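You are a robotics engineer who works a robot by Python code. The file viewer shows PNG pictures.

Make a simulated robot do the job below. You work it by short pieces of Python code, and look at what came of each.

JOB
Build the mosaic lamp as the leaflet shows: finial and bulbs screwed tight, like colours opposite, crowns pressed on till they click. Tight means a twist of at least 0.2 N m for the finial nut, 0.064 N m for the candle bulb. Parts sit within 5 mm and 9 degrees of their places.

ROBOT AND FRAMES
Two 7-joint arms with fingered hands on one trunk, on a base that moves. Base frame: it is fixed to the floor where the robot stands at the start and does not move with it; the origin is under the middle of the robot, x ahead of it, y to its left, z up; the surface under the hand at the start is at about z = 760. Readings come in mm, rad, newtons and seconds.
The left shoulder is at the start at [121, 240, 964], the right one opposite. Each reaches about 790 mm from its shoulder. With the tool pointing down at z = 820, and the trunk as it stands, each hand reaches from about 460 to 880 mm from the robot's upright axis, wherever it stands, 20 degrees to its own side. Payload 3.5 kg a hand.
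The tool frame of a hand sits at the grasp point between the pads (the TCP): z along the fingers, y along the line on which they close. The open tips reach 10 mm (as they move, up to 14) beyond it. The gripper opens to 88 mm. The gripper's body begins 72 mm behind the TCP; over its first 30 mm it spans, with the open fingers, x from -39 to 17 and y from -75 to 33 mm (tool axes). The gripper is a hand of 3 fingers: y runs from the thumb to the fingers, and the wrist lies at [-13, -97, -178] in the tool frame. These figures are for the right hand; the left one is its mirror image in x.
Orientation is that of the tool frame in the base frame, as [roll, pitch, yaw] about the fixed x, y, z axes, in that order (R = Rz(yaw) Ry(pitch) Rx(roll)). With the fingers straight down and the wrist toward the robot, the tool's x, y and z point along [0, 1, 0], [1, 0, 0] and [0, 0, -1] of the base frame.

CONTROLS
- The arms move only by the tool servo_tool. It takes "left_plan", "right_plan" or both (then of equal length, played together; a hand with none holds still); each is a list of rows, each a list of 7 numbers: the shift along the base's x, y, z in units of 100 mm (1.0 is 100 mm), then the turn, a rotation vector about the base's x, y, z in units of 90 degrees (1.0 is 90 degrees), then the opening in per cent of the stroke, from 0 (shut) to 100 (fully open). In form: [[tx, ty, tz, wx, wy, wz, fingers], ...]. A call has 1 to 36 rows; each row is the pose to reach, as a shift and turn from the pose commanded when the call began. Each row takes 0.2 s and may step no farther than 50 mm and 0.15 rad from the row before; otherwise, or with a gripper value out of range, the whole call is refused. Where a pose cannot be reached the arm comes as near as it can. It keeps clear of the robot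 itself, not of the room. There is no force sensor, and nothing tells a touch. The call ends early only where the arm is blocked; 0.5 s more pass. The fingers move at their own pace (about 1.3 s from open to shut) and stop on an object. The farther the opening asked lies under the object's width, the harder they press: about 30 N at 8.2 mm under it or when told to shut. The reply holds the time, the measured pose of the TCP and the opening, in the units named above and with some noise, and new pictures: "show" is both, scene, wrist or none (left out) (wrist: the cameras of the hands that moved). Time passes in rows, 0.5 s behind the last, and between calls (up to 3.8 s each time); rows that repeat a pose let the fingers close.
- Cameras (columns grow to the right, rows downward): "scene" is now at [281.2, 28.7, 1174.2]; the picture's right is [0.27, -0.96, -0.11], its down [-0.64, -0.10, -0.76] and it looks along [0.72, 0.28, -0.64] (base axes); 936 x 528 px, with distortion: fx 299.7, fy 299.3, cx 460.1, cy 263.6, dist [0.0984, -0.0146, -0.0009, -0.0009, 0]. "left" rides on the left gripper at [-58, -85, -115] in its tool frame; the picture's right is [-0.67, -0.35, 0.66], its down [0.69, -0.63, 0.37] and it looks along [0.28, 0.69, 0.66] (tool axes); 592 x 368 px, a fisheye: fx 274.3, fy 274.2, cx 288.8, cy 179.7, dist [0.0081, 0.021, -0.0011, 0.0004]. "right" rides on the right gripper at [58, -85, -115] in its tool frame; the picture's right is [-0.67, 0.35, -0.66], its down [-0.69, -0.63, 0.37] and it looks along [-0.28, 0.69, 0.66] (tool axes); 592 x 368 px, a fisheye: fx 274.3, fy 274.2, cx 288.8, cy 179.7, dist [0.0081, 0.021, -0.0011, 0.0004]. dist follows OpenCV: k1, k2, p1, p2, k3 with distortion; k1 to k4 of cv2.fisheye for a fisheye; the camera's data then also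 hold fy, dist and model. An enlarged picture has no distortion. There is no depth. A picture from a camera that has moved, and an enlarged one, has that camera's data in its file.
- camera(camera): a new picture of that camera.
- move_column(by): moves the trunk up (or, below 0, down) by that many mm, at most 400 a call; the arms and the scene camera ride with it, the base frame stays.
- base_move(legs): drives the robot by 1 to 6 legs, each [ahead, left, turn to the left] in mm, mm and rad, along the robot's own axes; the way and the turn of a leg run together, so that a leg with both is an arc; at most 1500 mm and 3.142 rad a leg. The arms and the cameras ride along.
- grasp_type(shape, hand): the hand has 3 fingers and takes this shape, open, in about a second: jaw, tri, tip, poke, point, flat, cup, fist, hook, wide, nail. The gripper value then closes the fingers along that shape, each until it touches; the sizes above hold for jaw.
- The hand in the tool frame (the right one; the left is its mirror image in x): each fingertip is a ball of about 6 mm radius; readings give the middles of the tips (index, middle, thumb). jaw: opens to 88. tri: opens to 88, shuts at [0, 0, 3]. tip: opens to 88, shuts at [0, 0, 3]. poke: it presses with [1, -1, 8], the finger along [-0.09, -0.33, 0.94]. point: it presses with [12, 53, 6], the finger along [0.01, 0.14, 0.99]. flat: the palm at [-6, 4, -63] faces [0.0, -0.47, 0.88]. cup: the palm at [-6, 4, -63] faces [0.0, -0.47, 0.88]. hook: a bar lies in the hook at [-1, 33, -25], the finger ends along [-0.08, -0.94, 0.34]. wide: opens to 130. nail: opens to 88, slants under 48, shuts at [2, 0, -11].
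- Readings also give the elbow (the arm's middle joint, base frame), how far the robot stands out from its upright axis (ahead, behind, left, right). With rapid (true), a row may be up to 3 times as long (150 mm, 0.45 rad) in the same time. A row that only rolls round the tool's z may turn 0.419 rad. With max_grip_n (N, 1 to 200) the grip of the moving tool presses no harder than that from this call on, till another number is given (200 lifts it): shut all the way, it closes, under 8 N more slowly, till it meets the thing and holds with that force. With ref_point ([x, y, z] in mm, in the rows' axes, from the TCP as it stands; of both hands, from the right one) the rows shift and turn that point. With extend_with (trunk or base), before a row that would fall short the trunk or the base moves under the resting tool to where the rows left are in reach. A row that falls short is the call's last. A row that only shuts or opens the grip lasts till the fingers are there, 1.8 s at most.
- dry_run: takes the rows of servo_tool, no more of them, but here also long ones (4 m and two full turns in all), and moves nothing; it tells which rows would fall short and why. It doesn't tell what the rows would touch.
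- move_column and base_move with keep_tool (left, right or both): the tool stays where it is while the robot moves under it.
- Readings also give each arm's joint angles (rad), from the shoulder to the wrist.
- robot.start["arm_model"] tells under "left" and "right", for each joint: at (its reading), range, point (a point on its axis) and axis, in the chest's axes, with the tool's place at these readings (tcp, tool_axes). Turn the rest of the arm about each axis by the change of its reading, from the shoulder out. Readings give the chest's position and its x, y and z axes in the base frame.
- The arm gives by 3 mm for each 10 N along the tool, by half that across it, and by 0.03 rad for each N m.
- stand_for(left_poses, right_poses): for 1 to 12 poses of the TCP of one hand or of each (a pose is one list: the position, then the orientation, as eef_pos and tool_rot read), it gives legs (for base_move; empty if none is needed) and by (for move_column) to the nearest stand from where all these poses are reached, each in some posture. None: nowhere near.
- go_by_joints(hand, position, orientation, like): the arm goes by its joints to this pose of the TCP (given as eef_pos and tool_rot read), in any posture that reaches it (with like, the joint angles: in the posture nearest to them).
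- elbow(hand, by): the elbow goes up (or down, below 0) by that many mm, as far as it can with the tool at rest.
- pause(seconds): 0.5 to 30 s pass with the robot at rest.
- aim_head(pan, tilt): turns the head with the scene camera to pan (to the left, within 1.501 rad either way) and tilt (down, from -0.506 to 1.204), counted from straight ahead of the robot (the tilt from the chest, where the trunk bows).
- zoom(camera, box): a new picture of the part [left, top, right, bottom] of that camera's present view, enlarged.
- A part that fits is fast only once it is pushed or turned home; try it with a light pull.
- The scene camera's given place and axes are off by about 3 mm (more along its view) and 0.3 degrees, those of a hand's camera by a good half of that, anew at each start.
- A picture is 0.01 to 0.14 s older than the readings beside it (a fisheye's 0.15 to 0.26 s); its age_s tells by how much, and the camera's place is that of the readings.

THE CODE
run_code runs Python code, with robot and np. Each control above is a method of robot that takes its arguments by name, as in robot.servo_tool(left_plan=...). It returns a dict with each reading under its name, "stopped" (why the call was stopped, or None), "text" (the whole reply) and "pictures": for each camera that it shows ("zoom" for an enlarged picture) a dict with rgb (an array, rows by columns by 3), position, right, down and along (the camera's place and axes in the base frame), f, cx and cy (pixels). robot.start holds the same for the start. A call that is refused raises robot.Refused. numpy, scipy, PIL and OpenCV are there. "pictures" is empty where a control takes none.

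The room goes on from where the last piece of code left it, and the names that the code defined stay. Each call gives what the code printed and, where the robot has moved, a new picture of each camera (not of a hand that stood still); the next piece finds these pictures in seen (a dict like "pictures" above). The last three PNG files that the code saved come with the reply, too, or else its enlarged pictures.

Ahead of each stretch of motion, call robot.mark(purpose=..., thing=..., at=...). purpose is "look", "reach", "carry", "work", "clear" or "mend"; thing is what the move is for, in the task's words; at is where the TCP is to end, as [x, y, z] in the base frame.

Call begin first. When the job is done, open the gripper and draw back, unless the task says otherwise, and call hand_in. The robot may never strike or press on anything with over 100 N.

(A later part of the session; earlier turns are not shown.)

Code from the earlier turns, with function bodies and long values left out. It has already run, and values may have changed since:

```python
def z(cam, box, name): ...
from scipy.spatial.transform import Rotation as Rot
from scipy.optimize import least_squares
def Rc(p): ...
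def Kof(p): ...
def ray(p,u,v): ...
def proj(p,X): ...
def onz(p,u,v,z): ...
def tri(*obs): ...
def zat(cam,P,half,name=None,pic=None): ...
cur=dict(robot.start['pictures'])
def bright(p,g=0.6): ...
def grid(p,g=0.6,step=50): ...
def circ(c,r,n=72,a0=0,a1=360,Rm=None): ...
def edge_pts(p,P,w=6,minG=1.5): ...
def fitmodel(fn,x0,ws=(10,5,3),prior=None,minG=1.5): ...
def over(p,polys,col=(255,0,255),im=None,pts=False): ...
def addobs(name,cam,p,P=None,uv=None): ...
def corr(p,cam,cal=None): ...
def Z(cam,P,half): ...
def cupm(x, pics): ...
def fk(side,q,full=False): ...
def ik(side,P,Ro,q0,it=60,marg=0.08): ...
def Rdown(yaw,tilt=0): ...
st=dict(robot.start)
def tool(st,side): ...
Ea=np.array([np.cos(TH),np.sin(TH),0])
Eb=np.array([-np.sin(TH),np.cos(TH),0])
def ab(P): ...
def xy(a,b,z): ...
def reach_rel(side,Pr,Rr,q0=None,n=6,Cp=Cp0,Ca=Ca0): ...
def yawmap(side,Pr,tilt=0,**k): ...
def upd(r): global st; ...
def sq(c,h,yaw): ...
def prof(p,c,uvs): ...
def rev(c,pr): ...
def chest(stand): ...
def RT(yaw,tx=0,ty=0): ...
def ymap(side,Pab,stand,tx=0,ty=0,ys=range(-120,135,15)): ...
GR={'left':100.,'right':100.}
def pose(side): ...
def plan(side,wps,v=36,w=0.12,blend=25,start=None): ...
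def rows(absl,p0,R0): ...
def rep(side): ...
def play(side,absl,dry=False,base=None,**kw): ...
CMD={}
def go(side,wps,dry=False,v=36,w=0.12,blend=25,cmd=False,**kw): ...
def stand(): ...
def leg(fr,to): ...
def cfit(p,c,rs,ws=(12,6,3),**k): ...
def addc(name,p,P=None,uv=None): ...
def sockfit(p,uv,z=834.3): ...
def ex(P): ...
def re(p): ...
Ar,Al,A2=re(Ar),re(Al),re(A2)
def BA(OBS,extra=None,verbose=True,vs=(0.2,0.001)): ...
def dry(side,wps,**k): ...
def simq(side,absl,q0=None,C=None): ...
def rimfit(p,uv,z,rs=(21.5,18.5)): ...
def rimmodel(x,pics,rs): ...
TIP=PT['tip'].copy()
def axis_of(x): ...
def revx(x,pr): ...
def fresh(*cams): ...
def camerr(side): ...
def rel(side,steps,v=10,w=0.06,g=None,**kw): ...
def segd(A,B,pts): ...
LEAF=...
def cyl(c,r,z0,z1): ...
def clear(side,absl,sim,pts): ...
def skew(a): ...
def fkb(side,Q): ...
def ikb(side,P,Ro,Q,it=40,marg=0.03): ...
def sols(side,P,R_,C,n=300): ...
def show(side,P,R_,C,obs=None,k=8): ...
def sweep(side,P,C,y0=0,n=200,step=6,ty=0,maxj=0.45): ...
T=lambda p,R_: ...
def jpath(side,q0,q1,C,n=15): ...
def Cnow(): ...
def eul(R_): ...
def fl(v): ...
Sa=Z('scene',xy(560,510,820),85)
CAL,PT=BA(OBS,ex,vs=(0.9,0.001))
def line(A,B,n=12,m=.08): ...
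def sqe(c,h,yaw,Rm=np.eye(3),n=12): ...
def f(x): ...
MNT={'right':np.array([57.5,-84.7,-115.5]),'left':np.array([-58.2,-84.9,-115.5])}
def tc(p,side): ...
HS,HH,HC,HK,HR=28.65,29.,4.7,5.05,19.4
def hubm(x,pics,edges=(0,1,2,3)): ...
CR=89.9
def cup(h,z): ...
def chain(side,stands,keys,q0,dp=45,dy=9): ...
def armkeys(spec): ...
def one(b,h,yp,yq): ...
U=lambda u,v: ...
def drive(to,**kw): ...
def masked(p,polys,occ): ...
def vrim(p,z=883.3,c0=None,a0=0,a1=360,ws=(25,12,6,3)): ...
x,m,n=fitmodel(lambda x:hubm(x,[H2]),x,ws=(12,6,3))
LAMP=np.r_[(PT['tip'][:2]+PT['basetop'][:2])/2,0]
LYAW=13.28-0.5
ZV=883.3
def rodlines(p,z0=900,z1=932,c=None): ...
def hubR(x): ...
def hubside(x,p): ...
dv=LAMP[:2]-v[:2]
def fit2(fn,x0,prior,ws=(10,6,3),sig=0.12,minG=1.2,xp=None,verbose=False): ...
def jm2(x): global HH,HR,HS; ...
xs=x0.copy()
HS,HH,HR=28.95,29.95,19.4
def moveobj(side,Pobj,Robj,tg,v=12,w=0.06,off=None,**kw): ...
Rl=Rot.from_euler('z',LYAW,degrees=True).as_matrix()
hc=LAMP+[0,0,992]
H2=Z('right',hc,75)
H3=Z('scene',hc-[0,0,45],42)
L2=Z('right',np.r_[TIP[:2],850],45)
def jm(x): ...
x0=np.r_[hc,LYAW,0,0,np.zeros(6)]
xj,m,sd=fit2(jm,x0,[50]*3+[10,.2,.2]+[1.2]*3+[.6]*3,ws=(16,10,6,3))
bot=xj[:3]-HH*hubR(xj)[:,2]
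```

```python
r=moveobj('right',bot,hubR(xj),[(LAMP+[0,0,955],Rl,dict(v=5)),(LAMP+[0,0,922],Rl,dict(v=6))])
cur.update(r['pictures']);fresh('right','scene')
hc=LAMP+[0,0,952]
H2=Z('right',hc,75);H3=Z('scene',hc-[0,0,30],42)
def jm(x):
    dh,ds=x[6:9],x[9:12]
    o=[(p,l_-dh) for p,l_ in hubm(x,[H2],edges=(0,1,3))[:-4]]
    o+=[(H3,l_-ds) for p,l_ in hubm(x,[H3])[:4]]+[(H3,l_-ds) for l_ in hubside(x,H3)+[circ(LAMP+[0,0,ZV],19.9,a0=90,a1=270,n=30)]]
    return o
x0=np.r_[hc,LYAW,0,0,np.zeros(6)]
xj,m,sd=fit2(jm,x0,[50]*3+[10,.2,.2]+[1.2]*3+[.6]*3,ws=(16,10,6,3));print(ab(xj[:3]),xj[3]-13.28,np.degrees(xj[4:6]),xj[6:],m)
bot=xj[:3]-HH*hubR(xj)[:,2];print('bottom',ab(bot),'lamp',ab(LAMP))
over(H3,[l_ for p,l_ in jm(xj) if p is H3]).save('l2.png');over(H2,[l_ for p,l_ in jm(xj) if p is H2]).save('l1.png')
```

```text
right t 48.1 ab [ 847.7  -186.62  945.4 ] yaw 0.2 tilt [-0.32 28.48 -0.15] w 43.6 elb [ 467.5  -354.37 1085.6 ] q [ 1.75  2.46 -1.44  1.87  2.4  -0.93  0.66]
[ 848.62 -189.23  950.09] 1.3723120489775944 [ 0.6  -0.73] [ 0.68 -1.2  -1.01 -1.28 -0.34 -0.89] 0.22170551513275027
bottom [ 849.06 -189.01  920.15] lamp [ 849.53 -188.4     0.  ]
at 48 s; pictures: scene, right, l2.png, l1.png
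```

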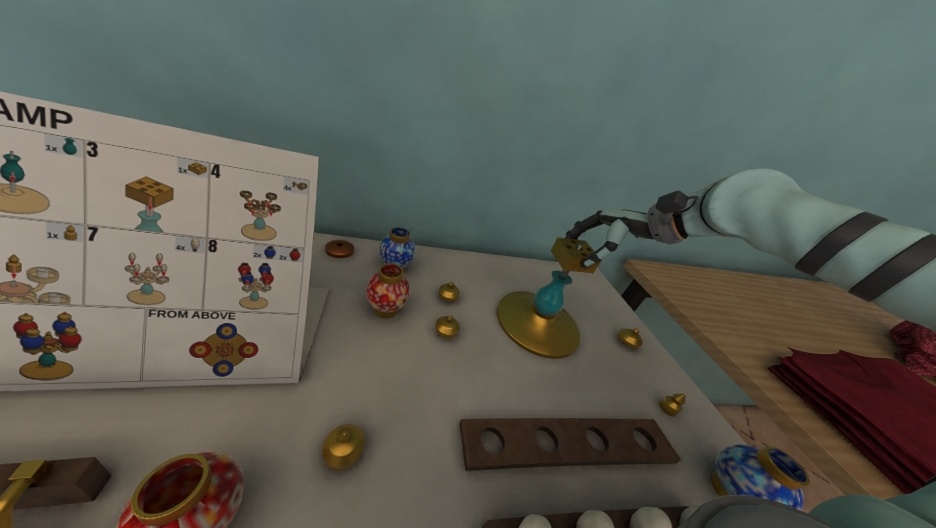

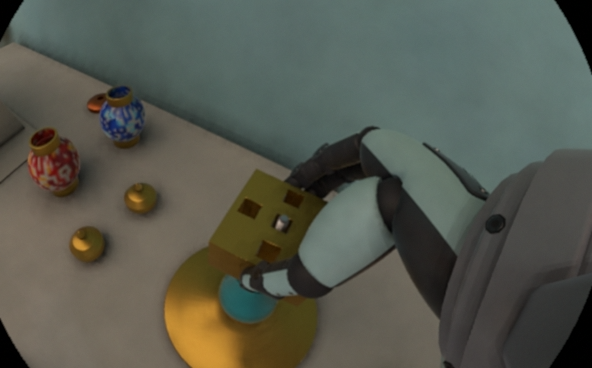

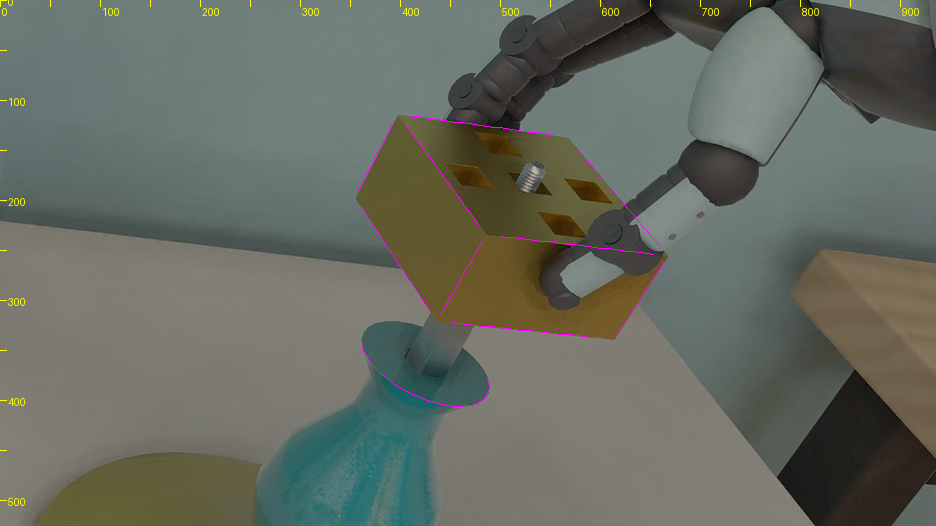

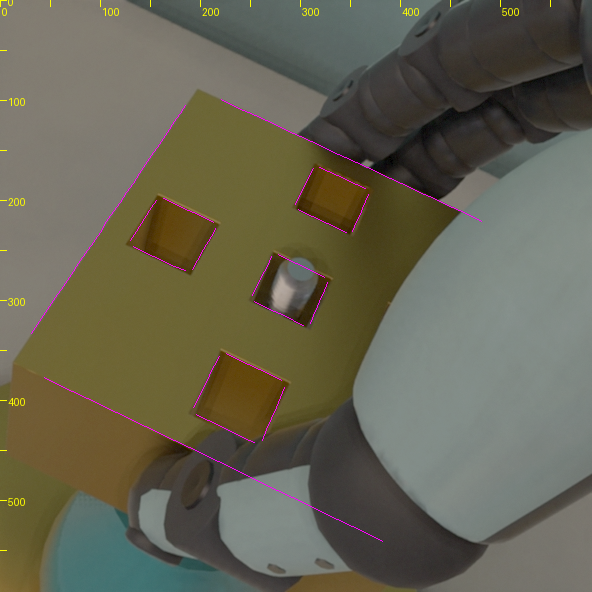

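```python
r=rel('right',[([0,0,-30],None,None,dict(v=8)),([0,0,-36.5],None,None,dict(v=4))])
def cupgrip(c,zrim,R_,side='right',dz=5.5): return np.r_[c[:2],zrim-dz]+R_@[2 if side=='right' else -2,0,-3]
RIMS=[np.r_[PT[k][:2],PT[k][2]-9.3]+0.3*Ea for k in('s1','s2','s3')]+[xy(541.3,630.1,823.9)]
P,Rt=CMD['right'];R1=RT(150);G1=cupgrip(RIMS[0],RIMS[0][2],R1)
def cupw(h,z): return LAMP+xy(CR*np.cos(np.radians(h)),CR*np.sin(np.radians(h)),z)
w1=[dict(p=P-60*Rt[:,2]+[0,0,10],v=22),dict(p=xy(740,-40,1020),R=RT(50,0,10)),dict(p=xy(600,280,960),R=RT(125),g=88),dict(p=G1+[0,0,55],R=R1),dict(p=G1,v=18)]
w2=[dict(p=G1+[0,0,60],v=15),dict(p=xy(650,200,980),R=RT(95)),dict(p=xy(830,-60,1010),R=RT(20)),dict(p=cupw(0,985),R=RT(-30)),dict(p=cupw(0,935))]
print(dry('right',w1+w2))
pl=plan('right',w1+w2);o=simq('right',pl);print(all(x[1] for x in o),clear('right',pl,o,LEAF))
for x_,p_ in list(zip(o,pl))[::5]: print(np.round(ab(p_[0])),x_[0],x_[1],np.round(ab(x_[2][3])))
```

```text
right t 50.0 ab [ 847.42 -187.37  909.3 ] yaw 0.2 tilt [-0.21 28.48 -0.1 ] w 43.6 elb [ 469.8  -354.19 1082.7 ] q [ 1.75  2.46 -1.55  1.92  2.35 -0.81  0.6 ]
every row is in reach [32 rows]
True [128.  98. 145. 172.]
[ 847. -190.  915.] [ 1.75  2.45 -1.54  1.9   2.36 -0.82  0.6 ] True [ 473. -357. 1083.]
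[ 821. -172.  985.] [ 1.79  2.46 -1.32  1.86  2.54 -1.16  0.57] True [ 470. -357. 1084.]
[ 752.  -59. 1015.] [ 1.84  2.29 -1.05  2.03  2.64 -1.42  0.53] True [ 517. -346. 1085.]
[688.  79. 998.] [ 1.89  1.87 -0.95  2.16  2.6  -1.37  0.44] True [ 623. -289. 1080.]
[625. 223. 971.] [ 1.95  1.25 -0.98  2.02  2.47 -1.4   0.27] True [ 721. -133. 1061.]
[556. 359. 899.] [ 1.92  0.64 -1.05  1.62  2.42 -1.5  -0.14] True [ 713.   41. 1007.]
[540. 388. 833.] [ 1.82  0.48 -1.09  1.5   2.34 -1.49 -0.31] True [697.  76. 964.]
[563. 348. 902.] [ 1.92  0.7  -1.06  1.69  2.38 -1.45 -0.07] True [ 719.   24. 1012.]
[632. 231. 964.] [ 1.98  1.25 -1.03  2.05  2.33 -1.36  0.42] True [ 719. -132. 1067.]
[710. 114. 990.] [ 2.01  1.72 -1.05  2.17  2.32 -1.43  0.74] True [ 656. -254. 1083.]
[ 792.   -4. 1004.] [ 1.99  1.99 -1.09  2.08  2.23 -1.58  1.01] True [ 597. -310. 1080.]
[ 869. -106. 1001.] [ 1.91  2.03 -1.12  1.88  2.05 -1.74  1.36] True [ 587. -317. 1079.]
[ 938. -186.  970.] [ 1.81  1.93 -1.19  1.6   1.87 -1.86  1.71] True [ 614. -300. 1073.]
at 50 s; pictures: scene, right
```

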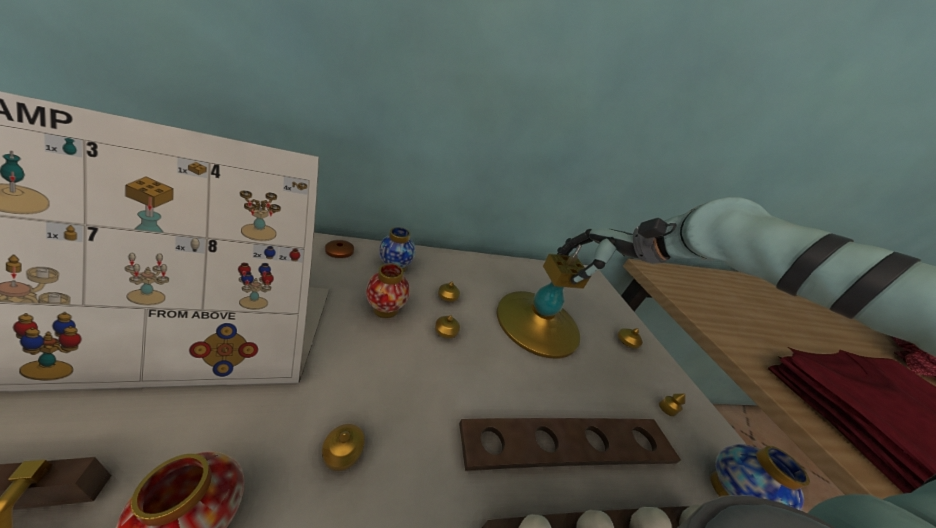

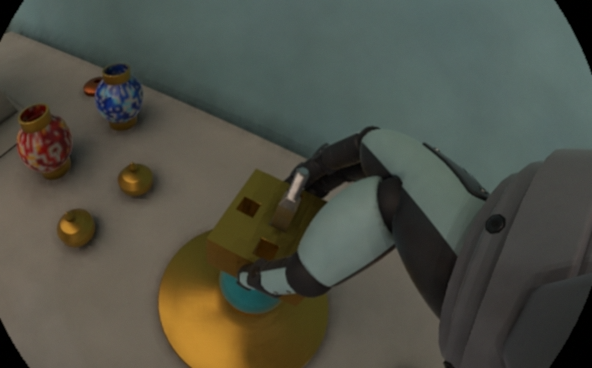

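```python
def trim(side,k=0.4):
    p,R_=pose(side);CMD[side]=(CMD[side][0]+k*(p-CMD[side][0]),Rot.from_rotvec(0.6*Rot.from_matrix(R_@CMD[side][1].T).as_rotvec()).as_matrix()@CMD[side][1])
P,Rt=CMD['right']
robot.mark(purpose='clear',thing='hub',at=fl(w1[0]['p']))
pl=[(P,Rt,88)]+plan('right',[dict(w1[0],g=92)],start=(P,Rt,88))
r=play('right',pl,base=(P,Rt));trim('right');fresh('right','scene')
Hs=Z('scene',LAMP+[0,0,905],40);Hr=Z('right',LAMP+[0,0,913],70)
robot.mark(purpose='reach',thing='lamp arm 1',at=fl(G1))
r=go('right',w1[1:4],cmd=True);trim('right')
```

```text
right t 53.2 ab [ 847.55 -215.55  971.3 ] yaw 0.3 tilt [-0.32 28.36 -0.15] w 81.5 elb [ 464.88 -357.65 1082.  ] q [ 1.78  2.47 -1.4   1.76  2.51 -1.08  0.62]
right t 59.1 ab [539.03 387.95 875.5 ] yaw 149.9 tilt [0.03 0.   0.  ] w 75.9 elb [695.1   74.93 998.4 ] q [ 1.93  0.53 -1.08  1.52  2.44 -1.51 -0.26]
at 59 s; pictures: scene, right, 160_zoom.png, 161_zoom.png
```

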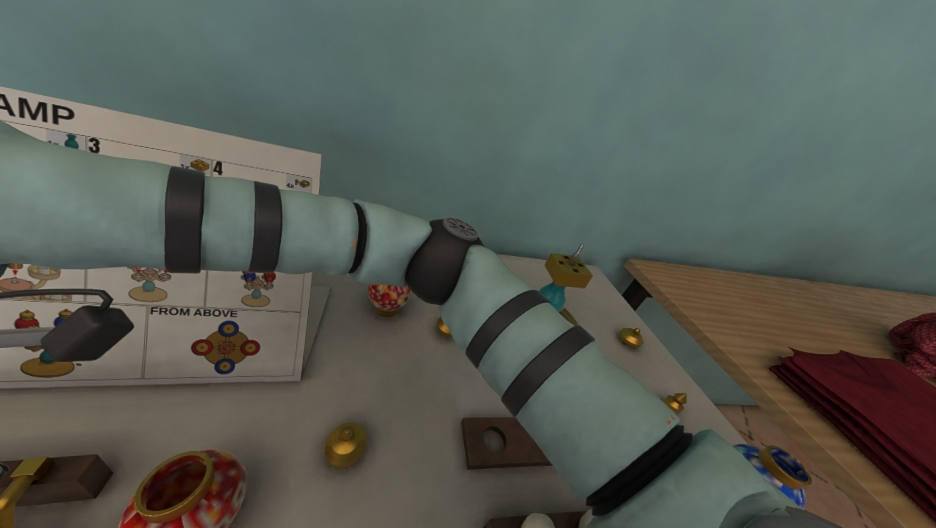

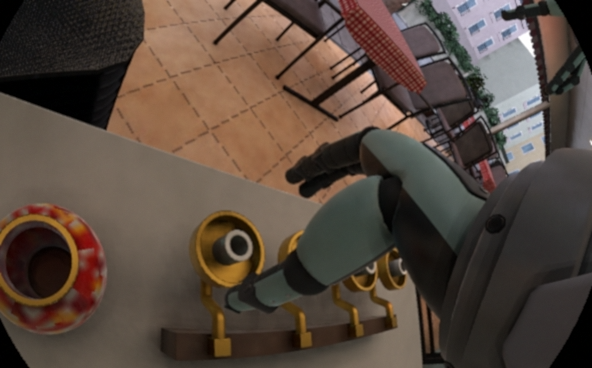

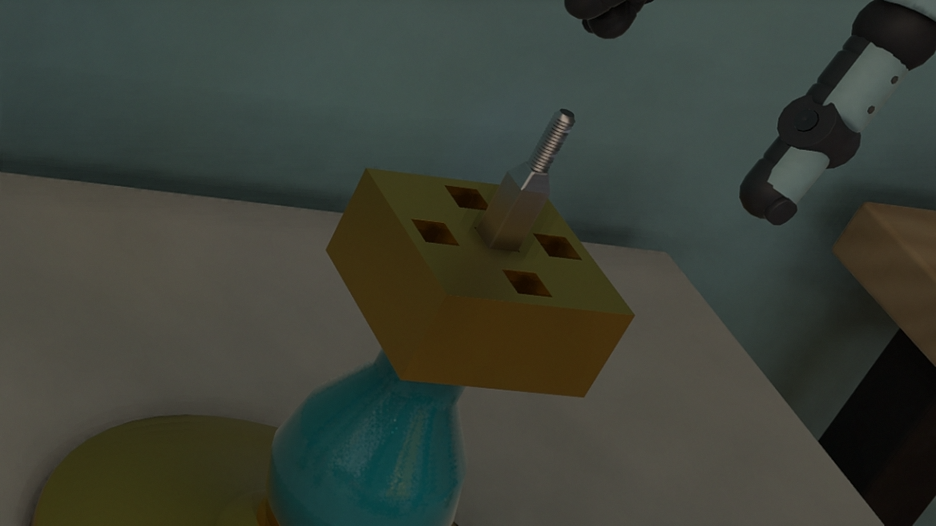

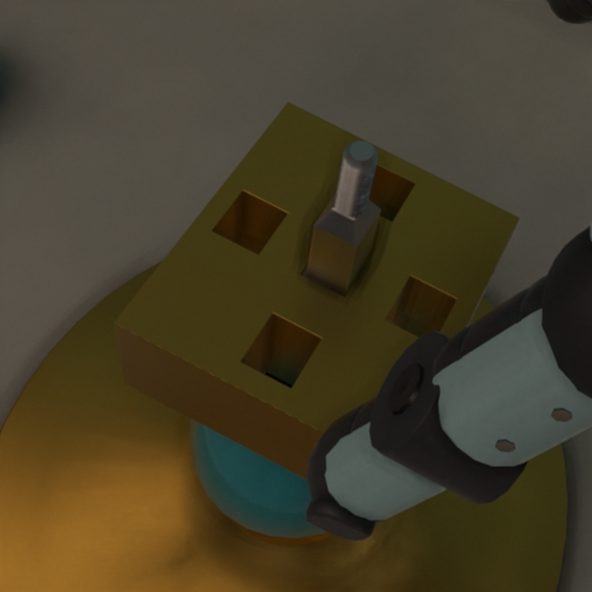

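```python
cur.update(seen);print(camerr('right'))
def jm(x):
    dh,ds=x[6:9],x[9:12];hm=hubm(x,[Hr],edges=(0,1,3));hs_=hubm(x,[Hs])
    return [(p,l_-dh) for p,l_ in hm[:3]+hm[11:]]+[(p,l_-ds) for p,l_ in hs_[:4]+hs_[8:]]+[(Hs,l_-ds) for l_ in hubside(x,Hs)]
x0=np.r_[LAMP[:2],913.3,LYAW,0,0,np.zeros(6)]
xh,m,sd=fit2(jm,x0,[3]*3+[10,.2,.2]+[1.2]*3+[.6]*3,ws=(16,10,6,3));print(ab(xh[:3]),xh[3]-13.28,np.degrees(xh[4:6]),xh[6:],m)
Tk=corr(robot.zoom(camera='right',box=[0,0,170,140])['pictures']['zoom'],'right');grid(Tk,0.45).save('l1.png')
C1=Z('right',RIMS[0]+xy(25,0,-10),85);grid(C1).save('l2.png')
Gn=Z('right',xy(570,275,850),62);grid(Gn).save('l3.png')
```

```text
[  57.68  -86.84 -115.55]
[ 849.64 -188.64  914.5 ] -0.06679172322066407 [-0.1  -0.19] [ 1.28  1.05 -0.   -0.33 -0.25 -0.05] 0.24986383920852334
at 59 s; pictures: l1.png, l2.png, l3.png
```

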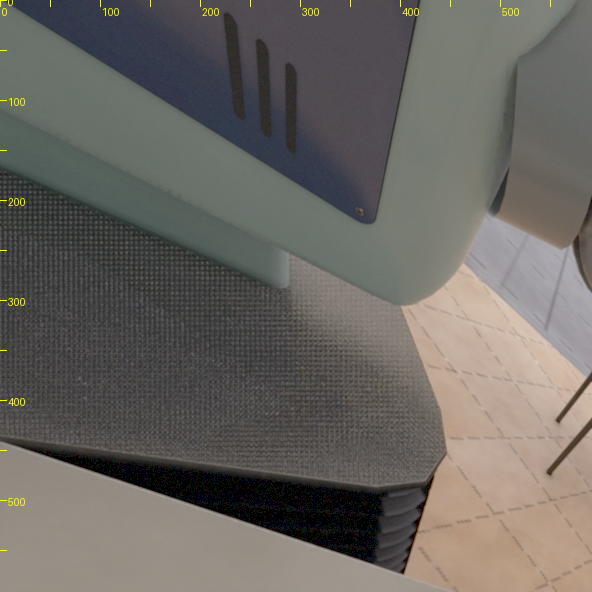

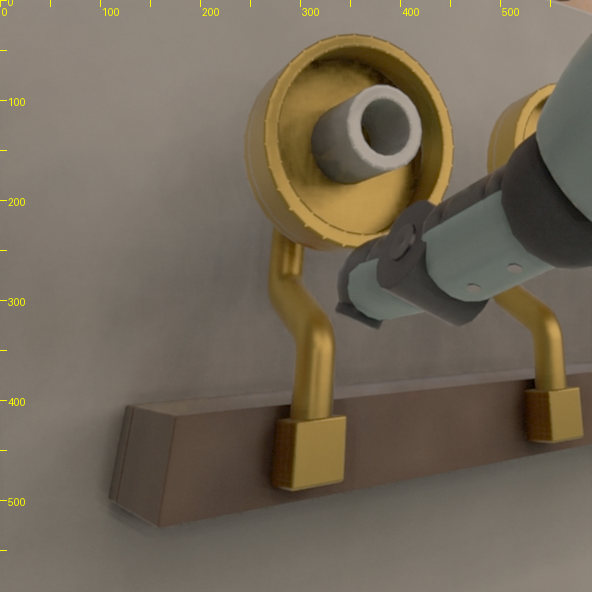

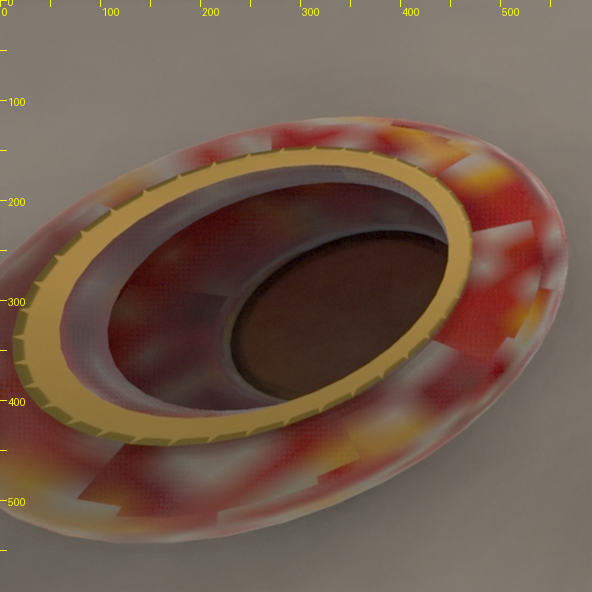

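```python
HUBX=xh[:6].copy();LAMP=np.r_[(LAMP[:2]+xh[:2])/2,0];LYAW=xh[3];ZH=914.2
AP=dict(D=69.8,Hs=23.1,dr=9.3,rso=11.,rsi=7.35,rco=27.6,rci=24.6,bx=7.5,by=6.5,bh=12.)
def armR(x): return Rot.from_rotvec([x[4],x[5],0]).as_matrix()@Rot.from_euler('z',x[3],degrees=True).as_matrix()
def armm(x,A=None,parts='scb',arc=(0,360)):
    A=A or AP;Rm=armR(x);o=np.array(x[:3]);L_=[]
    if 's' in parts: L_+=[circ(o+Rm@[A['D'],0,A['Hs']],r_,n=36,Rm=Rm) for r_ in(A['rso'],A['rsi'])]
    if 'c' in parts: L_+=[circ(o+Rm@[A['D'],0,A['Hs']-A['dr']],r_,n=60,Rm=Rm,a0=arc[0],a1=arc[1]) for r_ in(A['rci'],)]
    if 'b' in parts:
        c=np.array([[1,1,0],[-1,1,0],[-1,-1,0],[1,-1,0],[1,1,0]])*[A['bx'],A['by'],0]@Rm.T+o;L_+=[line(c[i],c[i+1],10,.15) for i in range(4)]
    return L_
Sa,Ar,Al=re(Sa),re(Ar),re(Al);pics=[C1,Sa,Ar,Al];ks=['D','Hs','dr','rso','rsi','rci','bx','by']
def jm(x):
    A=dict(AP);A.update(zip(ks,x[18:]));return [(p,l_-x[6+3*i:9+3*i]) for i,p in enumerate(pics) for l_ in armm(x,A)]
def f(x): return np.r_[proj(C1,armm(np.r_[x0[:6]],parts='s')[0].mean(0)-x)[0]-(384,128),proj(C1,x0[:3]-x)[0]-(319,452),x]
dro=Rot.from_rotvec(-np.radians(2)*Eb).as_rotvec()
x0=np.r_[PT['b1'],193.28,dro[:2],np.zeros(12),[AP[k] for k in ks]]
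xs=x0.copy();xs[6:9]=least_squares(f,[0,0,0]).x;print(xs[6:9])
xa,m,sd=fit2(jm,xs,[5]*3+[10,.2,.2]+[1.2]*3+[.6]*3+[1.2]*6+[2,2,1,.3,.3,.5,1,1],ws=(8,5,3,2),xp=x0)
print(ab(xa[:3]),xa[3]-13.28,np.degrees(xa[4:6]),xa[6:18],dict(zip(ks,np.round(xa[18:],2))),m,sd[18:])
over(C1,[l_ for p,l_ in jm(xa) if p is C1]).save('l1.png');over(Sa,[l_ for p,l_ in jm(xa) if p is Sa]).save('l2.png')
c,rs,m,k=cfit(Gn,onz(Gn,270,285,853),[20.3,17.2],ws=(25,12,6,3));print('red near',ab(c),rs,m,k);REDN=c
```

```text
[-1.15  1.24  0.08]
[611.63 389.44 812.54] 180.03813214019823 [ 0.22 -2.48] [-1.17  0.74 -0.26  0.49  0.04 -0.06  0.24 -0.32 -0.69 -1.03 -0.56  1.18] {'D': np.float64(69.93), 'Hs': np.float64(24.38), 'dr': np.float64(8.98), 'rso': np.float64(10.99), 'rsi': np.float64(7.33), 'rci': np.float64(24.57), 'bx': np.float64(6.32), 'by': np.float64(6.42)} 0.2039913243993994 [0.26 0.31 0.15 0.05 0.04 0.09 0.03 0.03]
red near [574.81 270.35 853.  ] [17.44 17.44] 0.19 140
at 59 s; pictures: l1.png, l2.png
```

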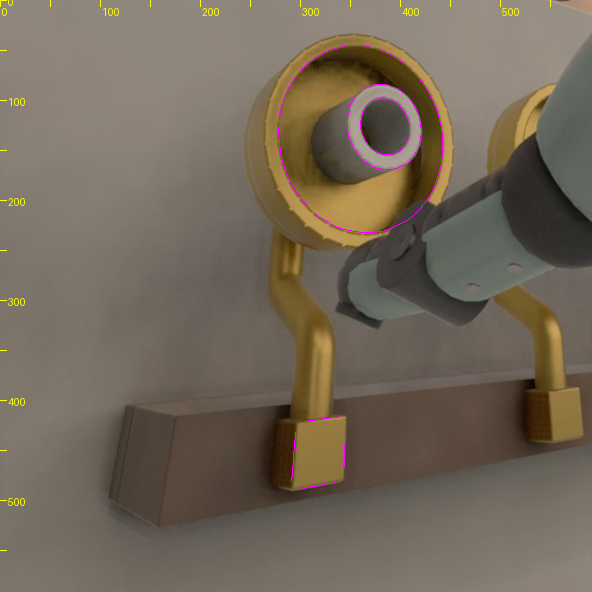

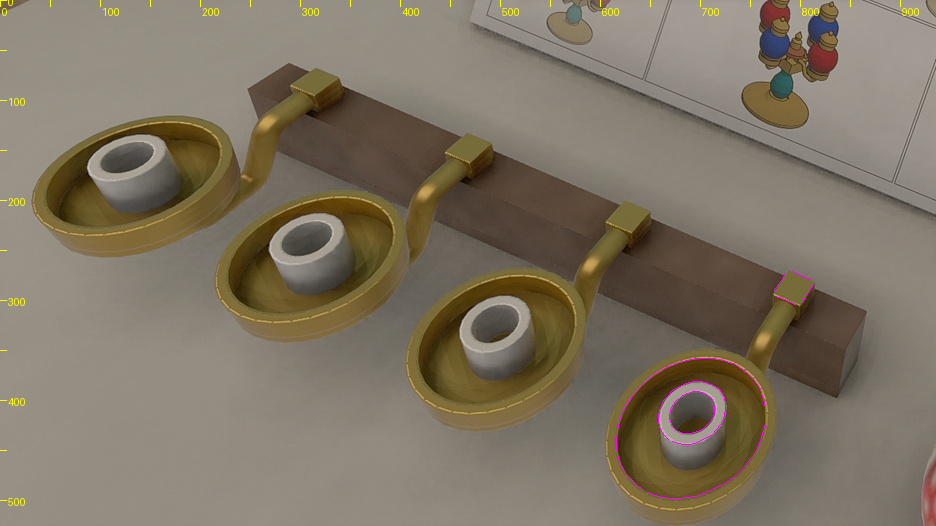

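```python
AP.update(zip(ks,map(float,xa[18:])))
def resync(side,p,delta):
    t=np.array(p['raw']['position'])+delta-pose(side)[1]@MNT[side];print('resync',t-CMD[side][0]);CMD[side]=(t,pose(side)[1])
def rimc(x): return np.array(x[:3])+armR(x)@[AP['D'],0,AP['Hs']-AP['dr']]
resync('right',C1,xa[6:9]);rc=rimc(xa);print(ab(rc))
G1=cupgrip(rc,rc[2],R1,dz=6)
pl=plan('right',[dict(p=G1,R=R1,g=80,v=16)],start=(*CMD['right'],GR['right']));pl+=[(G1,R1,80),(G1,R1,0)]
r=play('right',pl,base=CMD['right'],max_grip_n=25);print(st['right_fingertips']);fresh('right')
C2=Z('right',rc+xy(28,0,-10),120)
x,m,sd=fit2(lambda x:[(C2,l_) for l_ in armm(x)],xa[:6],[3]*3+[5,.1,.1],ws=(12,6,3,2));print(ab(x[:3]),x[3]-13.28,np.degrees(x[4:6]),m)
over(C2,armm(x)).save('l1.png')
```

```text
resync [ 0.4  -0.43 -0.66]
[541.11 389.48 824.93]
right t 61.7 ab [540.62 387.27 822.7 ] yaw 149.9 tilt [0.03 0.   0.  ] w 49.7 elb [700.28  72.07 960.9 ] q [ 1.82  0.51 -1.11  1.54  2.32 -1.45 -0.31]
[[5.2, 31.8, 3.5], [-8.6, 32.9, 4.0], [0.7, -30.7, 2.6]]
[611.85 388.76 812.77] 180.40756657122586 [ 0.27 -2.33] 0.1849313874118198
at 62 s; pictures: scene, right, l1.png
```

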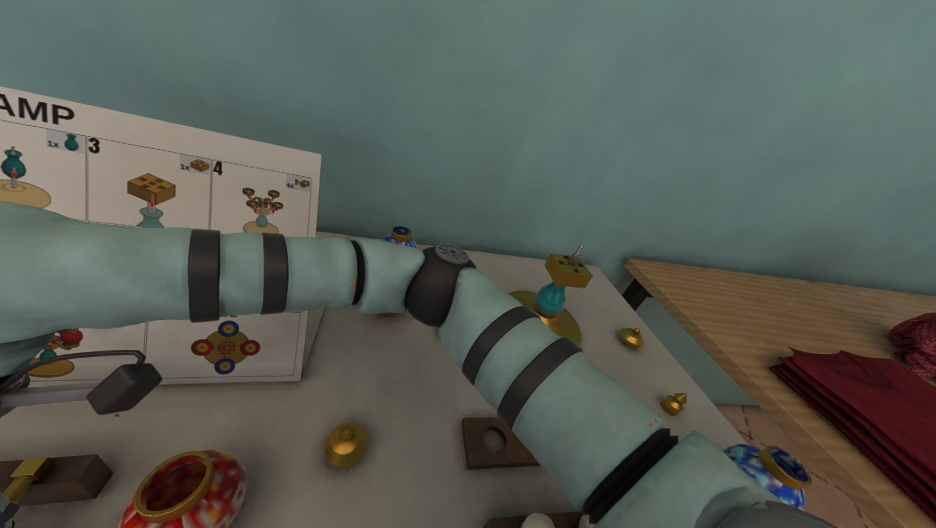

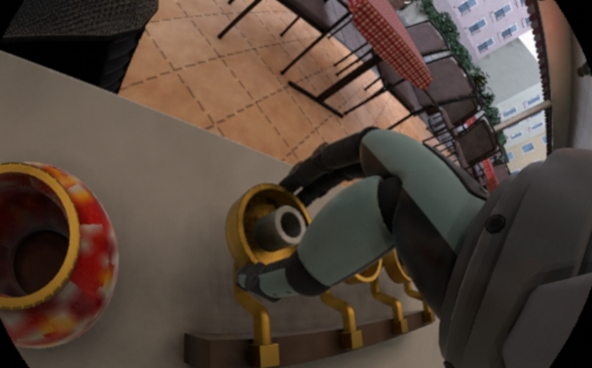

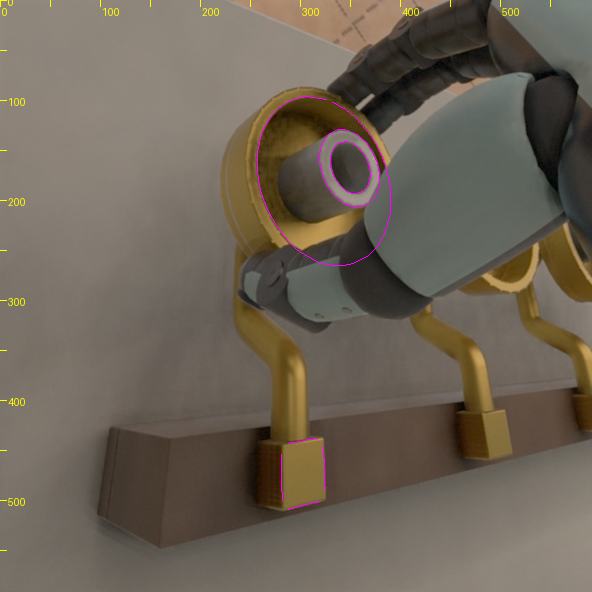

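```python
robot.mark(purpose='carry',thing='lamp arm 1',at=fl(cupw(0,936)))
Rn=Rot.from_euler('z',x[3],degrees=True).as_matrix();pv=x[:3]-[0,0,20]
r=moveobj('right',pv,armR(x),[(pv+[0,0,5],Rn,dict(n=1.5)),(pv+[0,0,55],Rn,dict(v=11))])
fresh('right','scene');bt=x[:3]+[0,0,55]
C2=Z('right',bt+xy(-42,0,5),120);C3=Z('scene',bt-[0,0,20],35)
x,m,sd=fit2(lambda x:[(C2,l_) for l_ in armm(x)],np.r_[bt,x[3],0,0],[5]*3+[5,.1,.1],ws=(16,10,6,3,2));print(ab(x[:3]),x[3]-13.28,np.degrees(x[4:6]),m)
over(C2,armm(x)).save('l1.png');over(C3,armm(x)).save('l2.png')
```

```text
right t 63.8 ab [540.51 388.12 881.6 ] yaw 149.9 tilt [-2.33  1.26 -0.05] w 43.1 elb [698.75  72.53 994.8 ] q [ 1.91  0.53 -1.07  1.5   2.47 -1.52 -0.28]
[610.76 388.66 864.73] 180.329286026802 [-2.47  1.83] 0.33273917382518287
at 64 s; pictures: scene, right, l1.png, l2.png
```

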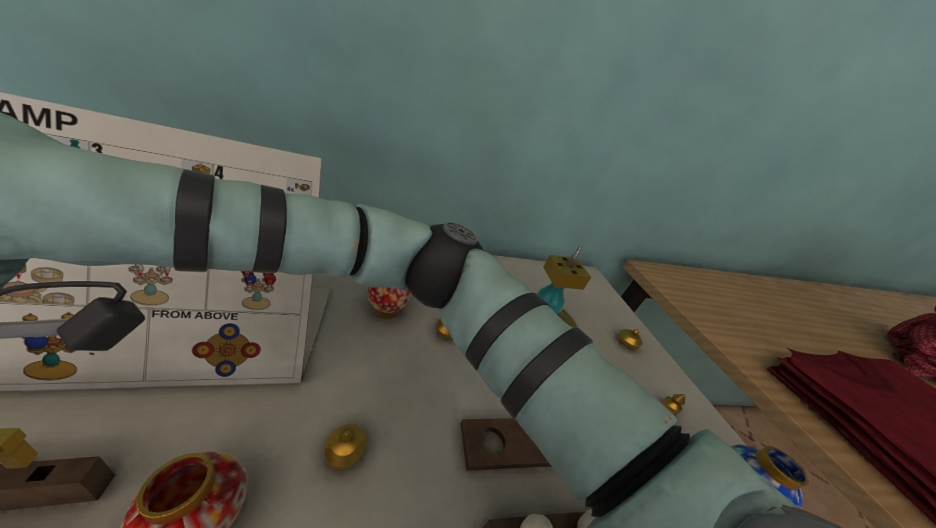

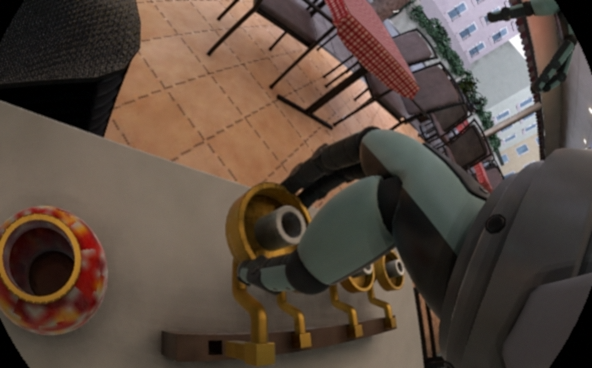

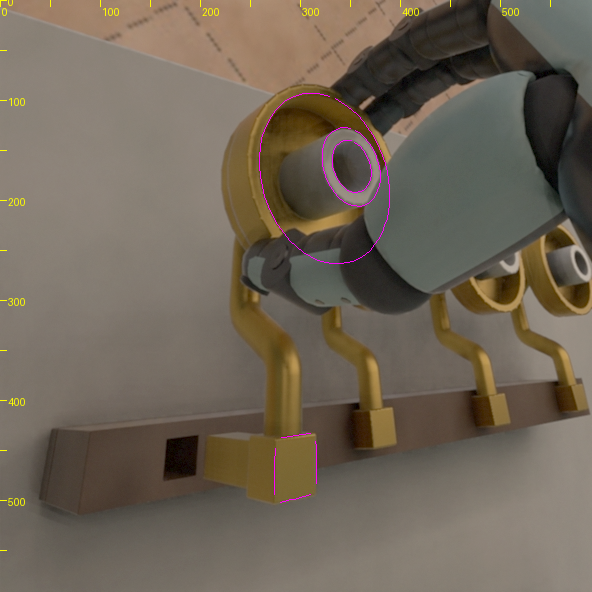

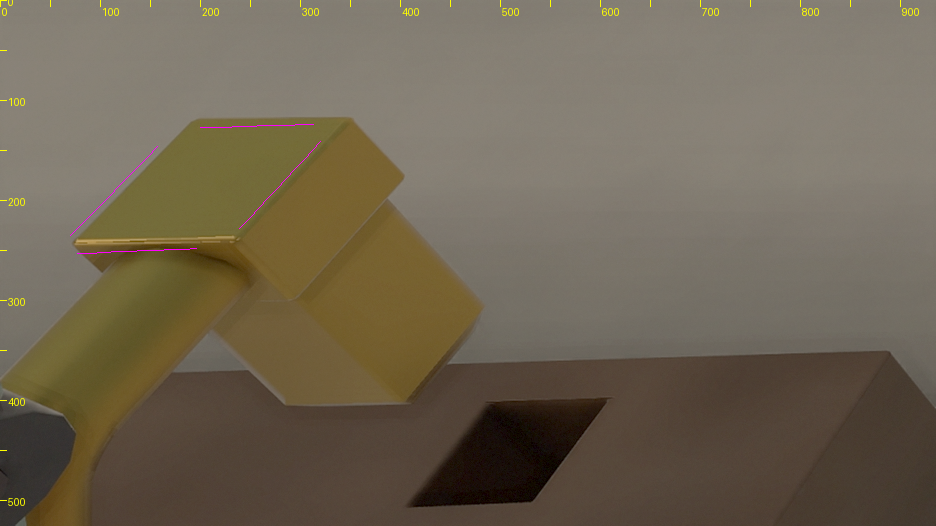

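```python
def f(y):
    Rm=armR(y);o=y[:3];bh,tw,tl=y[6:9];b=6.5;W=lambda q:np.array(q,float)@Rm.T+o
    A_=W([[b,-b,0],[b,b,0],[-b,b,0],[-b,-b,0],[b,b,-bh],[-b,b,-bh],[tw,-tw,-tl],[tw,tw,-tl],[-tw,tw,-tl]])
    B_=W([[tw,tw,-tl],[-tw,tw,-tl],[b,b,-bh],[-b,b,-bh],[b,b,0],[-b,b,0],[b,-b,0],[-b,-b,0]])
    return np.r_[(proj(C3,A_-y[9:12])-[(73,243),(239,240),(353,118),(193,119),(297,301),(405,176),(285,405),(408,404),(483,307)]).ravel()/3,(proj(C2,B_)-[(206,436),(207,478),(249,433),(247,493),(274,436),(275,503),(316,433),(317,495)]).ravel(),y[9:12]/1.5,(y[3:6]-x[3:6])/[.5,.01,.01]]
s_=least_squares(f,np.r_[x,12,4.7,36,0,0,0]);print(s_.x,s_.fun)
print('slot',np.linalg.norm(np.diff([onz(C3,*uv,800.5) for uv in [(407,507),(533,501),(612,398),(486,402)]],axis=0),axis=1))
```

```text
[504.88 521.13 861.16 193.2   -0.03   0.03  11.79   5.03  35.89  -2.54  -0.53   0.52] [-1.8   1.08 -0.56  0.43  0.39 -0.86 -0.06 -0.11  0.15  0.13  1.36  0.07  0.56  0.51 -0.65 -0.82  0.86 -0.39  2.29 -1.5  -1.69 -1.29  0.38  1.51
 -0.11  3.06  1.34  1.61 -1.06  0.03 -0.25 -1.42 -0.73 -2.11 -1.69 -0.36  0.35 -0.83  1.55 -0.45]
slot [11.14 10.91 11.63]
at 64 s; pictures: none, as the robot has not moved
```

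```python
def slot(h,z): a_=np.radians(LYAW+h);return LAMP+[HR*np.cos(a_),HR*np.sin(a_),z]
def RZ(d): return Rot.from_euler('z',d,degrees=True).as_matrix()
resync('right',C2,np.zeros(3))
bt=x[:3];Ra=armR(x)
def carrywp(side,Pobj,Robj,Pt,Rtg):
    p0,R0=CMD[side];dR=Rtg@Robj.T;return np.array(Pt)+dR@(p0-Pobj),dR@R0
pe,Re=carrywp('right',bt,Ra,slot(0,ZH+56),RZ(LYAW))
w2=[dict(p=xy(565,345,930),R=RT(140),v=25),dict(p=xy(680,170,1000),R=RT(85)),dict(p=xy(860,-50,1030),R=RT(10)),dict(p=pe+[0,0,42],R=Re),dict(p=pe,v=16),dict(n=1)]
print(dry('right',w2),ab(pe))
r=go('right',w2,cmd=True)
```

```text
resync [ 0.38 -0.67  0.38]
right hand would fall short: row 29, 30, 31, 32, 33 (row 29: joint 4, 5, 6 at its end (1 is at the shoulder); short by 11.0 mm and 4.259 rad; another posture of the arm reaches the last pose; with extend_with the robot looks for a place from which the rows are [33 rows] [ 938.76 -186.74  982.75]
right t 71.5 ab [ 937.26 -185.05  982.9 ] yaw -30.2 tilt [-1.24 -2.01  0.04] w 42.3 elb [ 613.77 -294.46 1078.1 ] q [ 1.82  1.92 -1.16  1.59  1.88 -1.95  1.75]
at 71 s; pictures: scene, right
```

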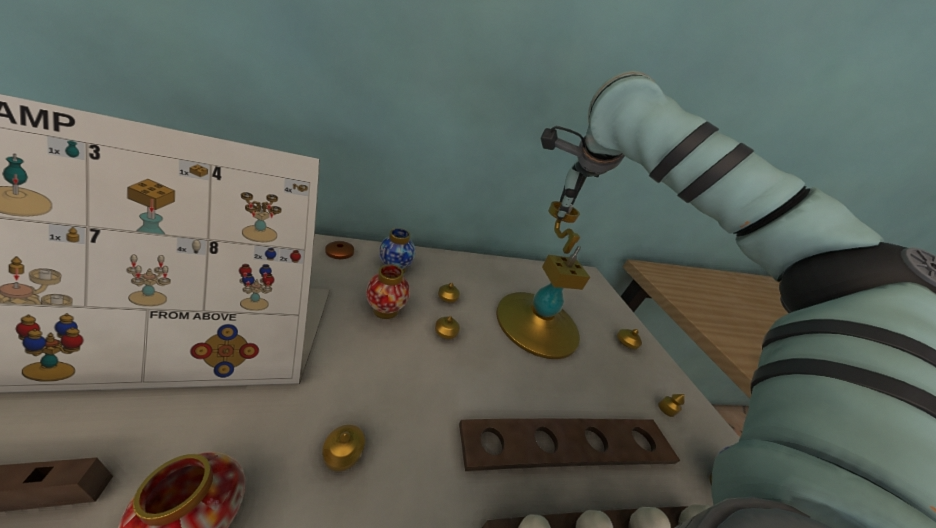

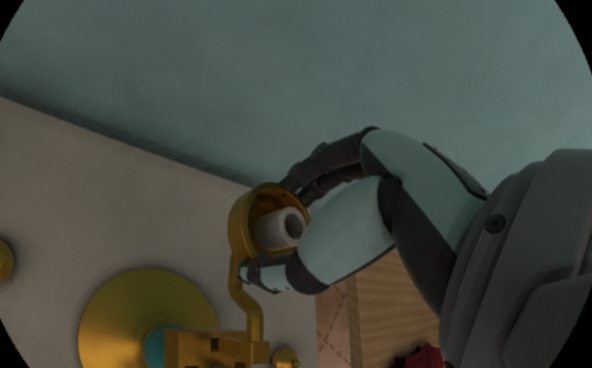

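```python
def rows(absl,p0,R0):
    out=[];prev=np.zeros(3)
    for p,R_,g in absl:
        rv=Rot.from_matrix(R_@R0.T).as_rotvec();a_=np.linalg.norm(rv)
        if a_>1e-6: rv=min([rv*(a_+k*2*np.pi)/a_ for k in(-2,-1,0,1)],key=lambda r_:np.linalg.norm(r_-prev))
        prev=rv;out.append([*map(float,(p-p0)/100),*map(float,rv/(np.pi/2)),float(np.clip(g,0,100))])
    return out
cur.update(seen)
bt=slot(0,ZH+56)
C2=Z('right',bt+xy(25,0,-10),120);C4=Z('right',slot(0,ZH+15),45);C3=Z('scene',bt-[0,0,28],22)
x,m,sd=fit2(lambda x:[(C2,l_) for l_ in armm(x)],np.r_[bt,LYAW,0,0],[5]*3+[5,.1,.1],ws=(16,10,6,3,2));print(ab(x[:3]),x[3]-13.28,np.degrees(x[4:6]),m,ab(bt))
over(C2,armm(x)).save('l1.png');grid(C3).save('l2.png');grid(C4).save('l3.png')
```

```text
[ 868.78 -186.4   967.23] -2.5407107603523844 [ 2.7  -0.79] 0.2343116721719302 [ 868.98 -188.54  970.2 ]
at 71 s; pictures: l1.png, l2.png, l3.png
```

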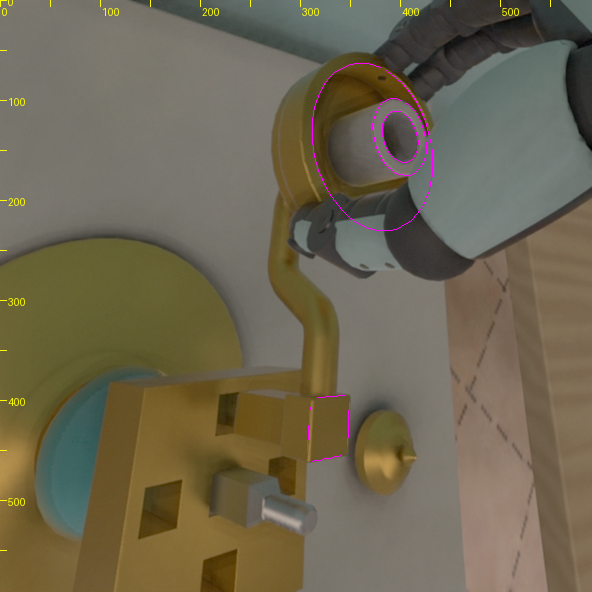

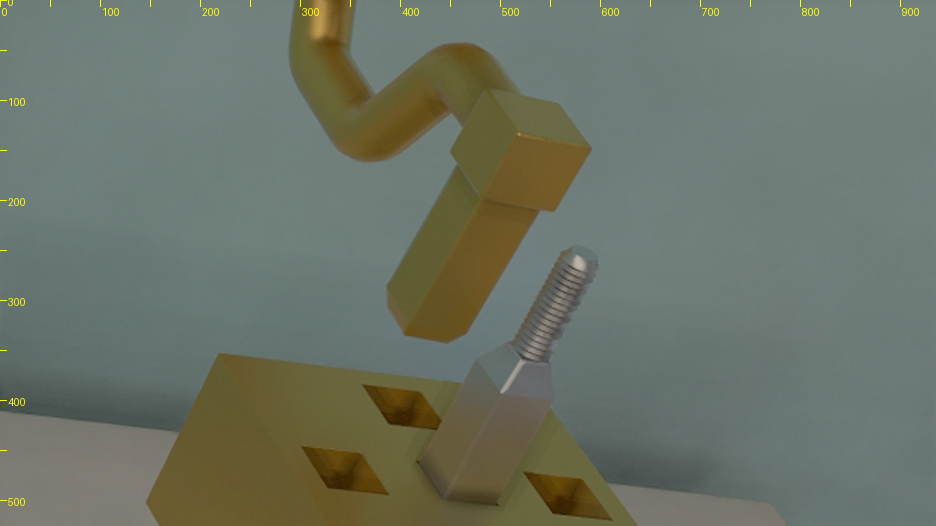

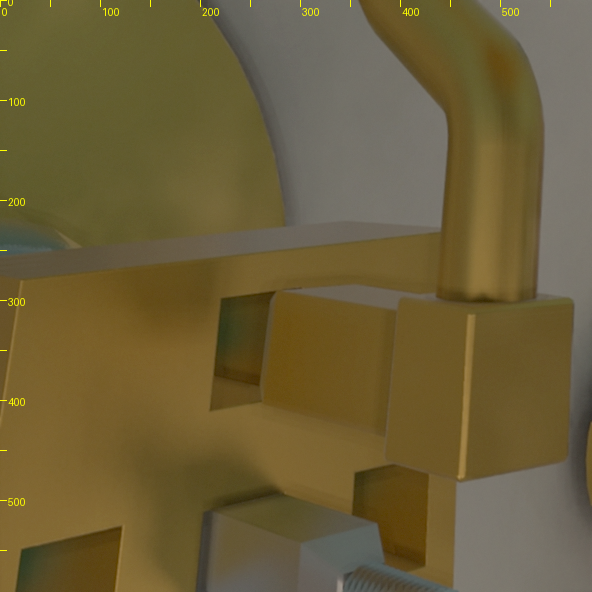

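```python
def boxedges(p,o,Rm,hx,hy,z0,z1,top=True,bottom=True,m=.15,n=10):
    c=np.array([[1,1],[-1,1],[-1,-1],[1,-1]])*[hx,hy];t=np.c_[c,[z1]*4]@Rm.T+o;b=np.c_[c,[z0]*4]@Rm.T+o;cen=t.mean(0);L_=[];vis=[]
    for i in range(4):
        j=(i+1)%4;mid=(t[i]+t[j])/2;vis.append((mid-cen)@(p['position']-mid)>0)
    for i in range(4):
        j=(i+1)%4
        if top:L_.append(line(t[i],t[j],n,m))
        if vis[i] and bottom:L_.append(line(b[i],b[j],n,m))
        if vis[i] or vis[i-1]:L_.append(line(t[i],b[i],n,m))
    return L_
def inside_box(p,P,o,Rm,lo,hi):
    """True where the sight line from the camera to P passes the box"""
    a_=Rm.T@(p['position']-o);d=(P-p['position'])@Rm;d=np.where(np.abs(d)<1e-9,1e-9,d)
    t0=(np.array(lo)-a_)/d;t1=(np.array(hi)-a_)/d;tn=np.minimum(t0,t1).max(1);tf=np.maximum(t0,t1).min(1)
    return (tn<tf)&(tn<1-1e-3)&(tf>0)
class Scene:
    """fixed visibility masks from the start guess"""
    def __init__(s,fn,occ,x0):
        s.fn=fn;s.keep=[]
        for p,P,tag in fn(x0):
            k=np.ones(len(P),bool)
            for t,o,Rm,lo,hi in occ:
                if t!=tag:k&=~inside_box(p,P,o,Rm,lo,hi)
            s.keep.append(k)
    def __call__(s,x): return [(p,P[k]) for (p,P,t),k in zip(s.fn(x),s.keep) if k.sum()>=4]
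TW,TL=4.8,33.
def hublines(xh_,hk=None):
    Rm=hubR(xh_);c=np.array(xh_[:3]);L_=sqe(c,HS,0,Rm,30)
    for t in range(4): L_+=sqe(c+Rm@[HR*np.cos(t*np.pi/2),HR*np.sin(t*np.pi/2),0],hk or HK,0,Rm,8)
    return L_
HUBX=np.r_[LAMP[:2],ZH,LYAW,0,0]
def arm_occ(x):
    Rm=armR(x);o=np.array(x[:3]);I=RZ(LYAW)
    return [('blk',o,Rm,[-7.2,-7.2,-12.5],[7.2,7.2,.5]),('ten',o,Rm,[-5.6,-5.6,-36],[5.6,5.6,-12.6]),('tube',o,Rm,[7,-5,-30],[72,5,0]),
            ('rod',LAMP,I,[-5.2,-5.2,ZH+.3],[5.2,5.2,937]),('rod',LAMP,I,[-3.6,-3.6,937],[3.6,3.6,958]),('hub',LAMP,I,[-HS,-HS,ZH-30],[HS,HS,ZH-.3])]
def placed_occ():
    o=[]
    for xp in PLACED.values():
        Rm=armR(xp);c=np.array(xp[:3]);o+=[('o',c,Rm,[-7.2,-7.2,-12.5],[7.2,7.2,.5]),('o',c,Rm,[7,-5,-30],[72,5,0]),('o',c,Rm,[42,-28,0],[98,28,25])]
    return o
PLACED={}
def armfit(x0,Ph,Pz,Ps,free=False,ws=(8,5,3,2),d0=np.zeros(6)):
    """Ph: hand wide, Pz: hand close, Ps: scene close"""
    def fn(x):
        dh,ds=x[6:9],x[9:12];tw,tl,hk=x[12:15];Rm=armR(x);o=x[:3];M=[(Ph,l_-dh,'cup') for l_ in armm(x,parts='sc')]
        for p,d in((Pz,dh),(Ps,ds)):
            M+=[(p,l_-d,'blk') for l_ in boxedges(p,o,Rm,6.5,6.5,-12,0)]+[(p,l_-d,'ten') for l_ in boxedges(p,o,Rm,tw,tw,-tl,-12,top=False,bottom=False,n=16)]
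        for p,d in((Ph,dh),(Ps,ds)):
            M+=[(p,l_-d,'hub') for l_ in hublines(HUBX,hk)]
        return M
    xp=np.r_[x0[:6],np.zeros(6),TW,TL,HK];xs=xp.copy();xs[6:12]=d0;S_=Scene(fn,arm_occ(x0)+placed_occ(),xs)
    x,m,sd=fit2(S_,xs,[5]*3+[5,.1,.1]+[1.2]*3+[.6]*3+([.5,.1,.5] if free else [.01]*3),ws=ws,xp=xp,minG=0.8)
    tipb=x[:3]+armR(x)@[0,0,-35.5]
    print('block',ab(x[:3]),'yaw %.2f'%(x[3]-13.28),'tilt',np.degrees(x[4:6]),'d',x[6:12],x[12:],'m %.2f'%m,'sd',sd[:3])
    for p,nm in((Ph,'l1.png'),(Ps,'l2.png'),(Pz,'l3.png')): over(p,[l_ for q,l_ in S_(x) if q is p],pts=True).save(nm)
    return x,tipb
xa,tb=armfit(x,C2,C4,C3,free=True,ws=(12,8,5,3,2));print(ab(tb),ab(slot(0,ZH)))
```

```text
block [ 870.54 -186.6   967.11] yaw -2.78 tilt [ 2.64 -0.46] d [ 1.51  0.32 -0.06  0.08 -0.34 -0.54] [ 4.94 33.    5.29] m 0.25 sd [0.05 0.08 0.08]
[ 871.19 -185.07  931.65] [ 868.98 -188.54  914.2 ]
at 71 s; pictures: l1.png, l2.png, l3.png
```

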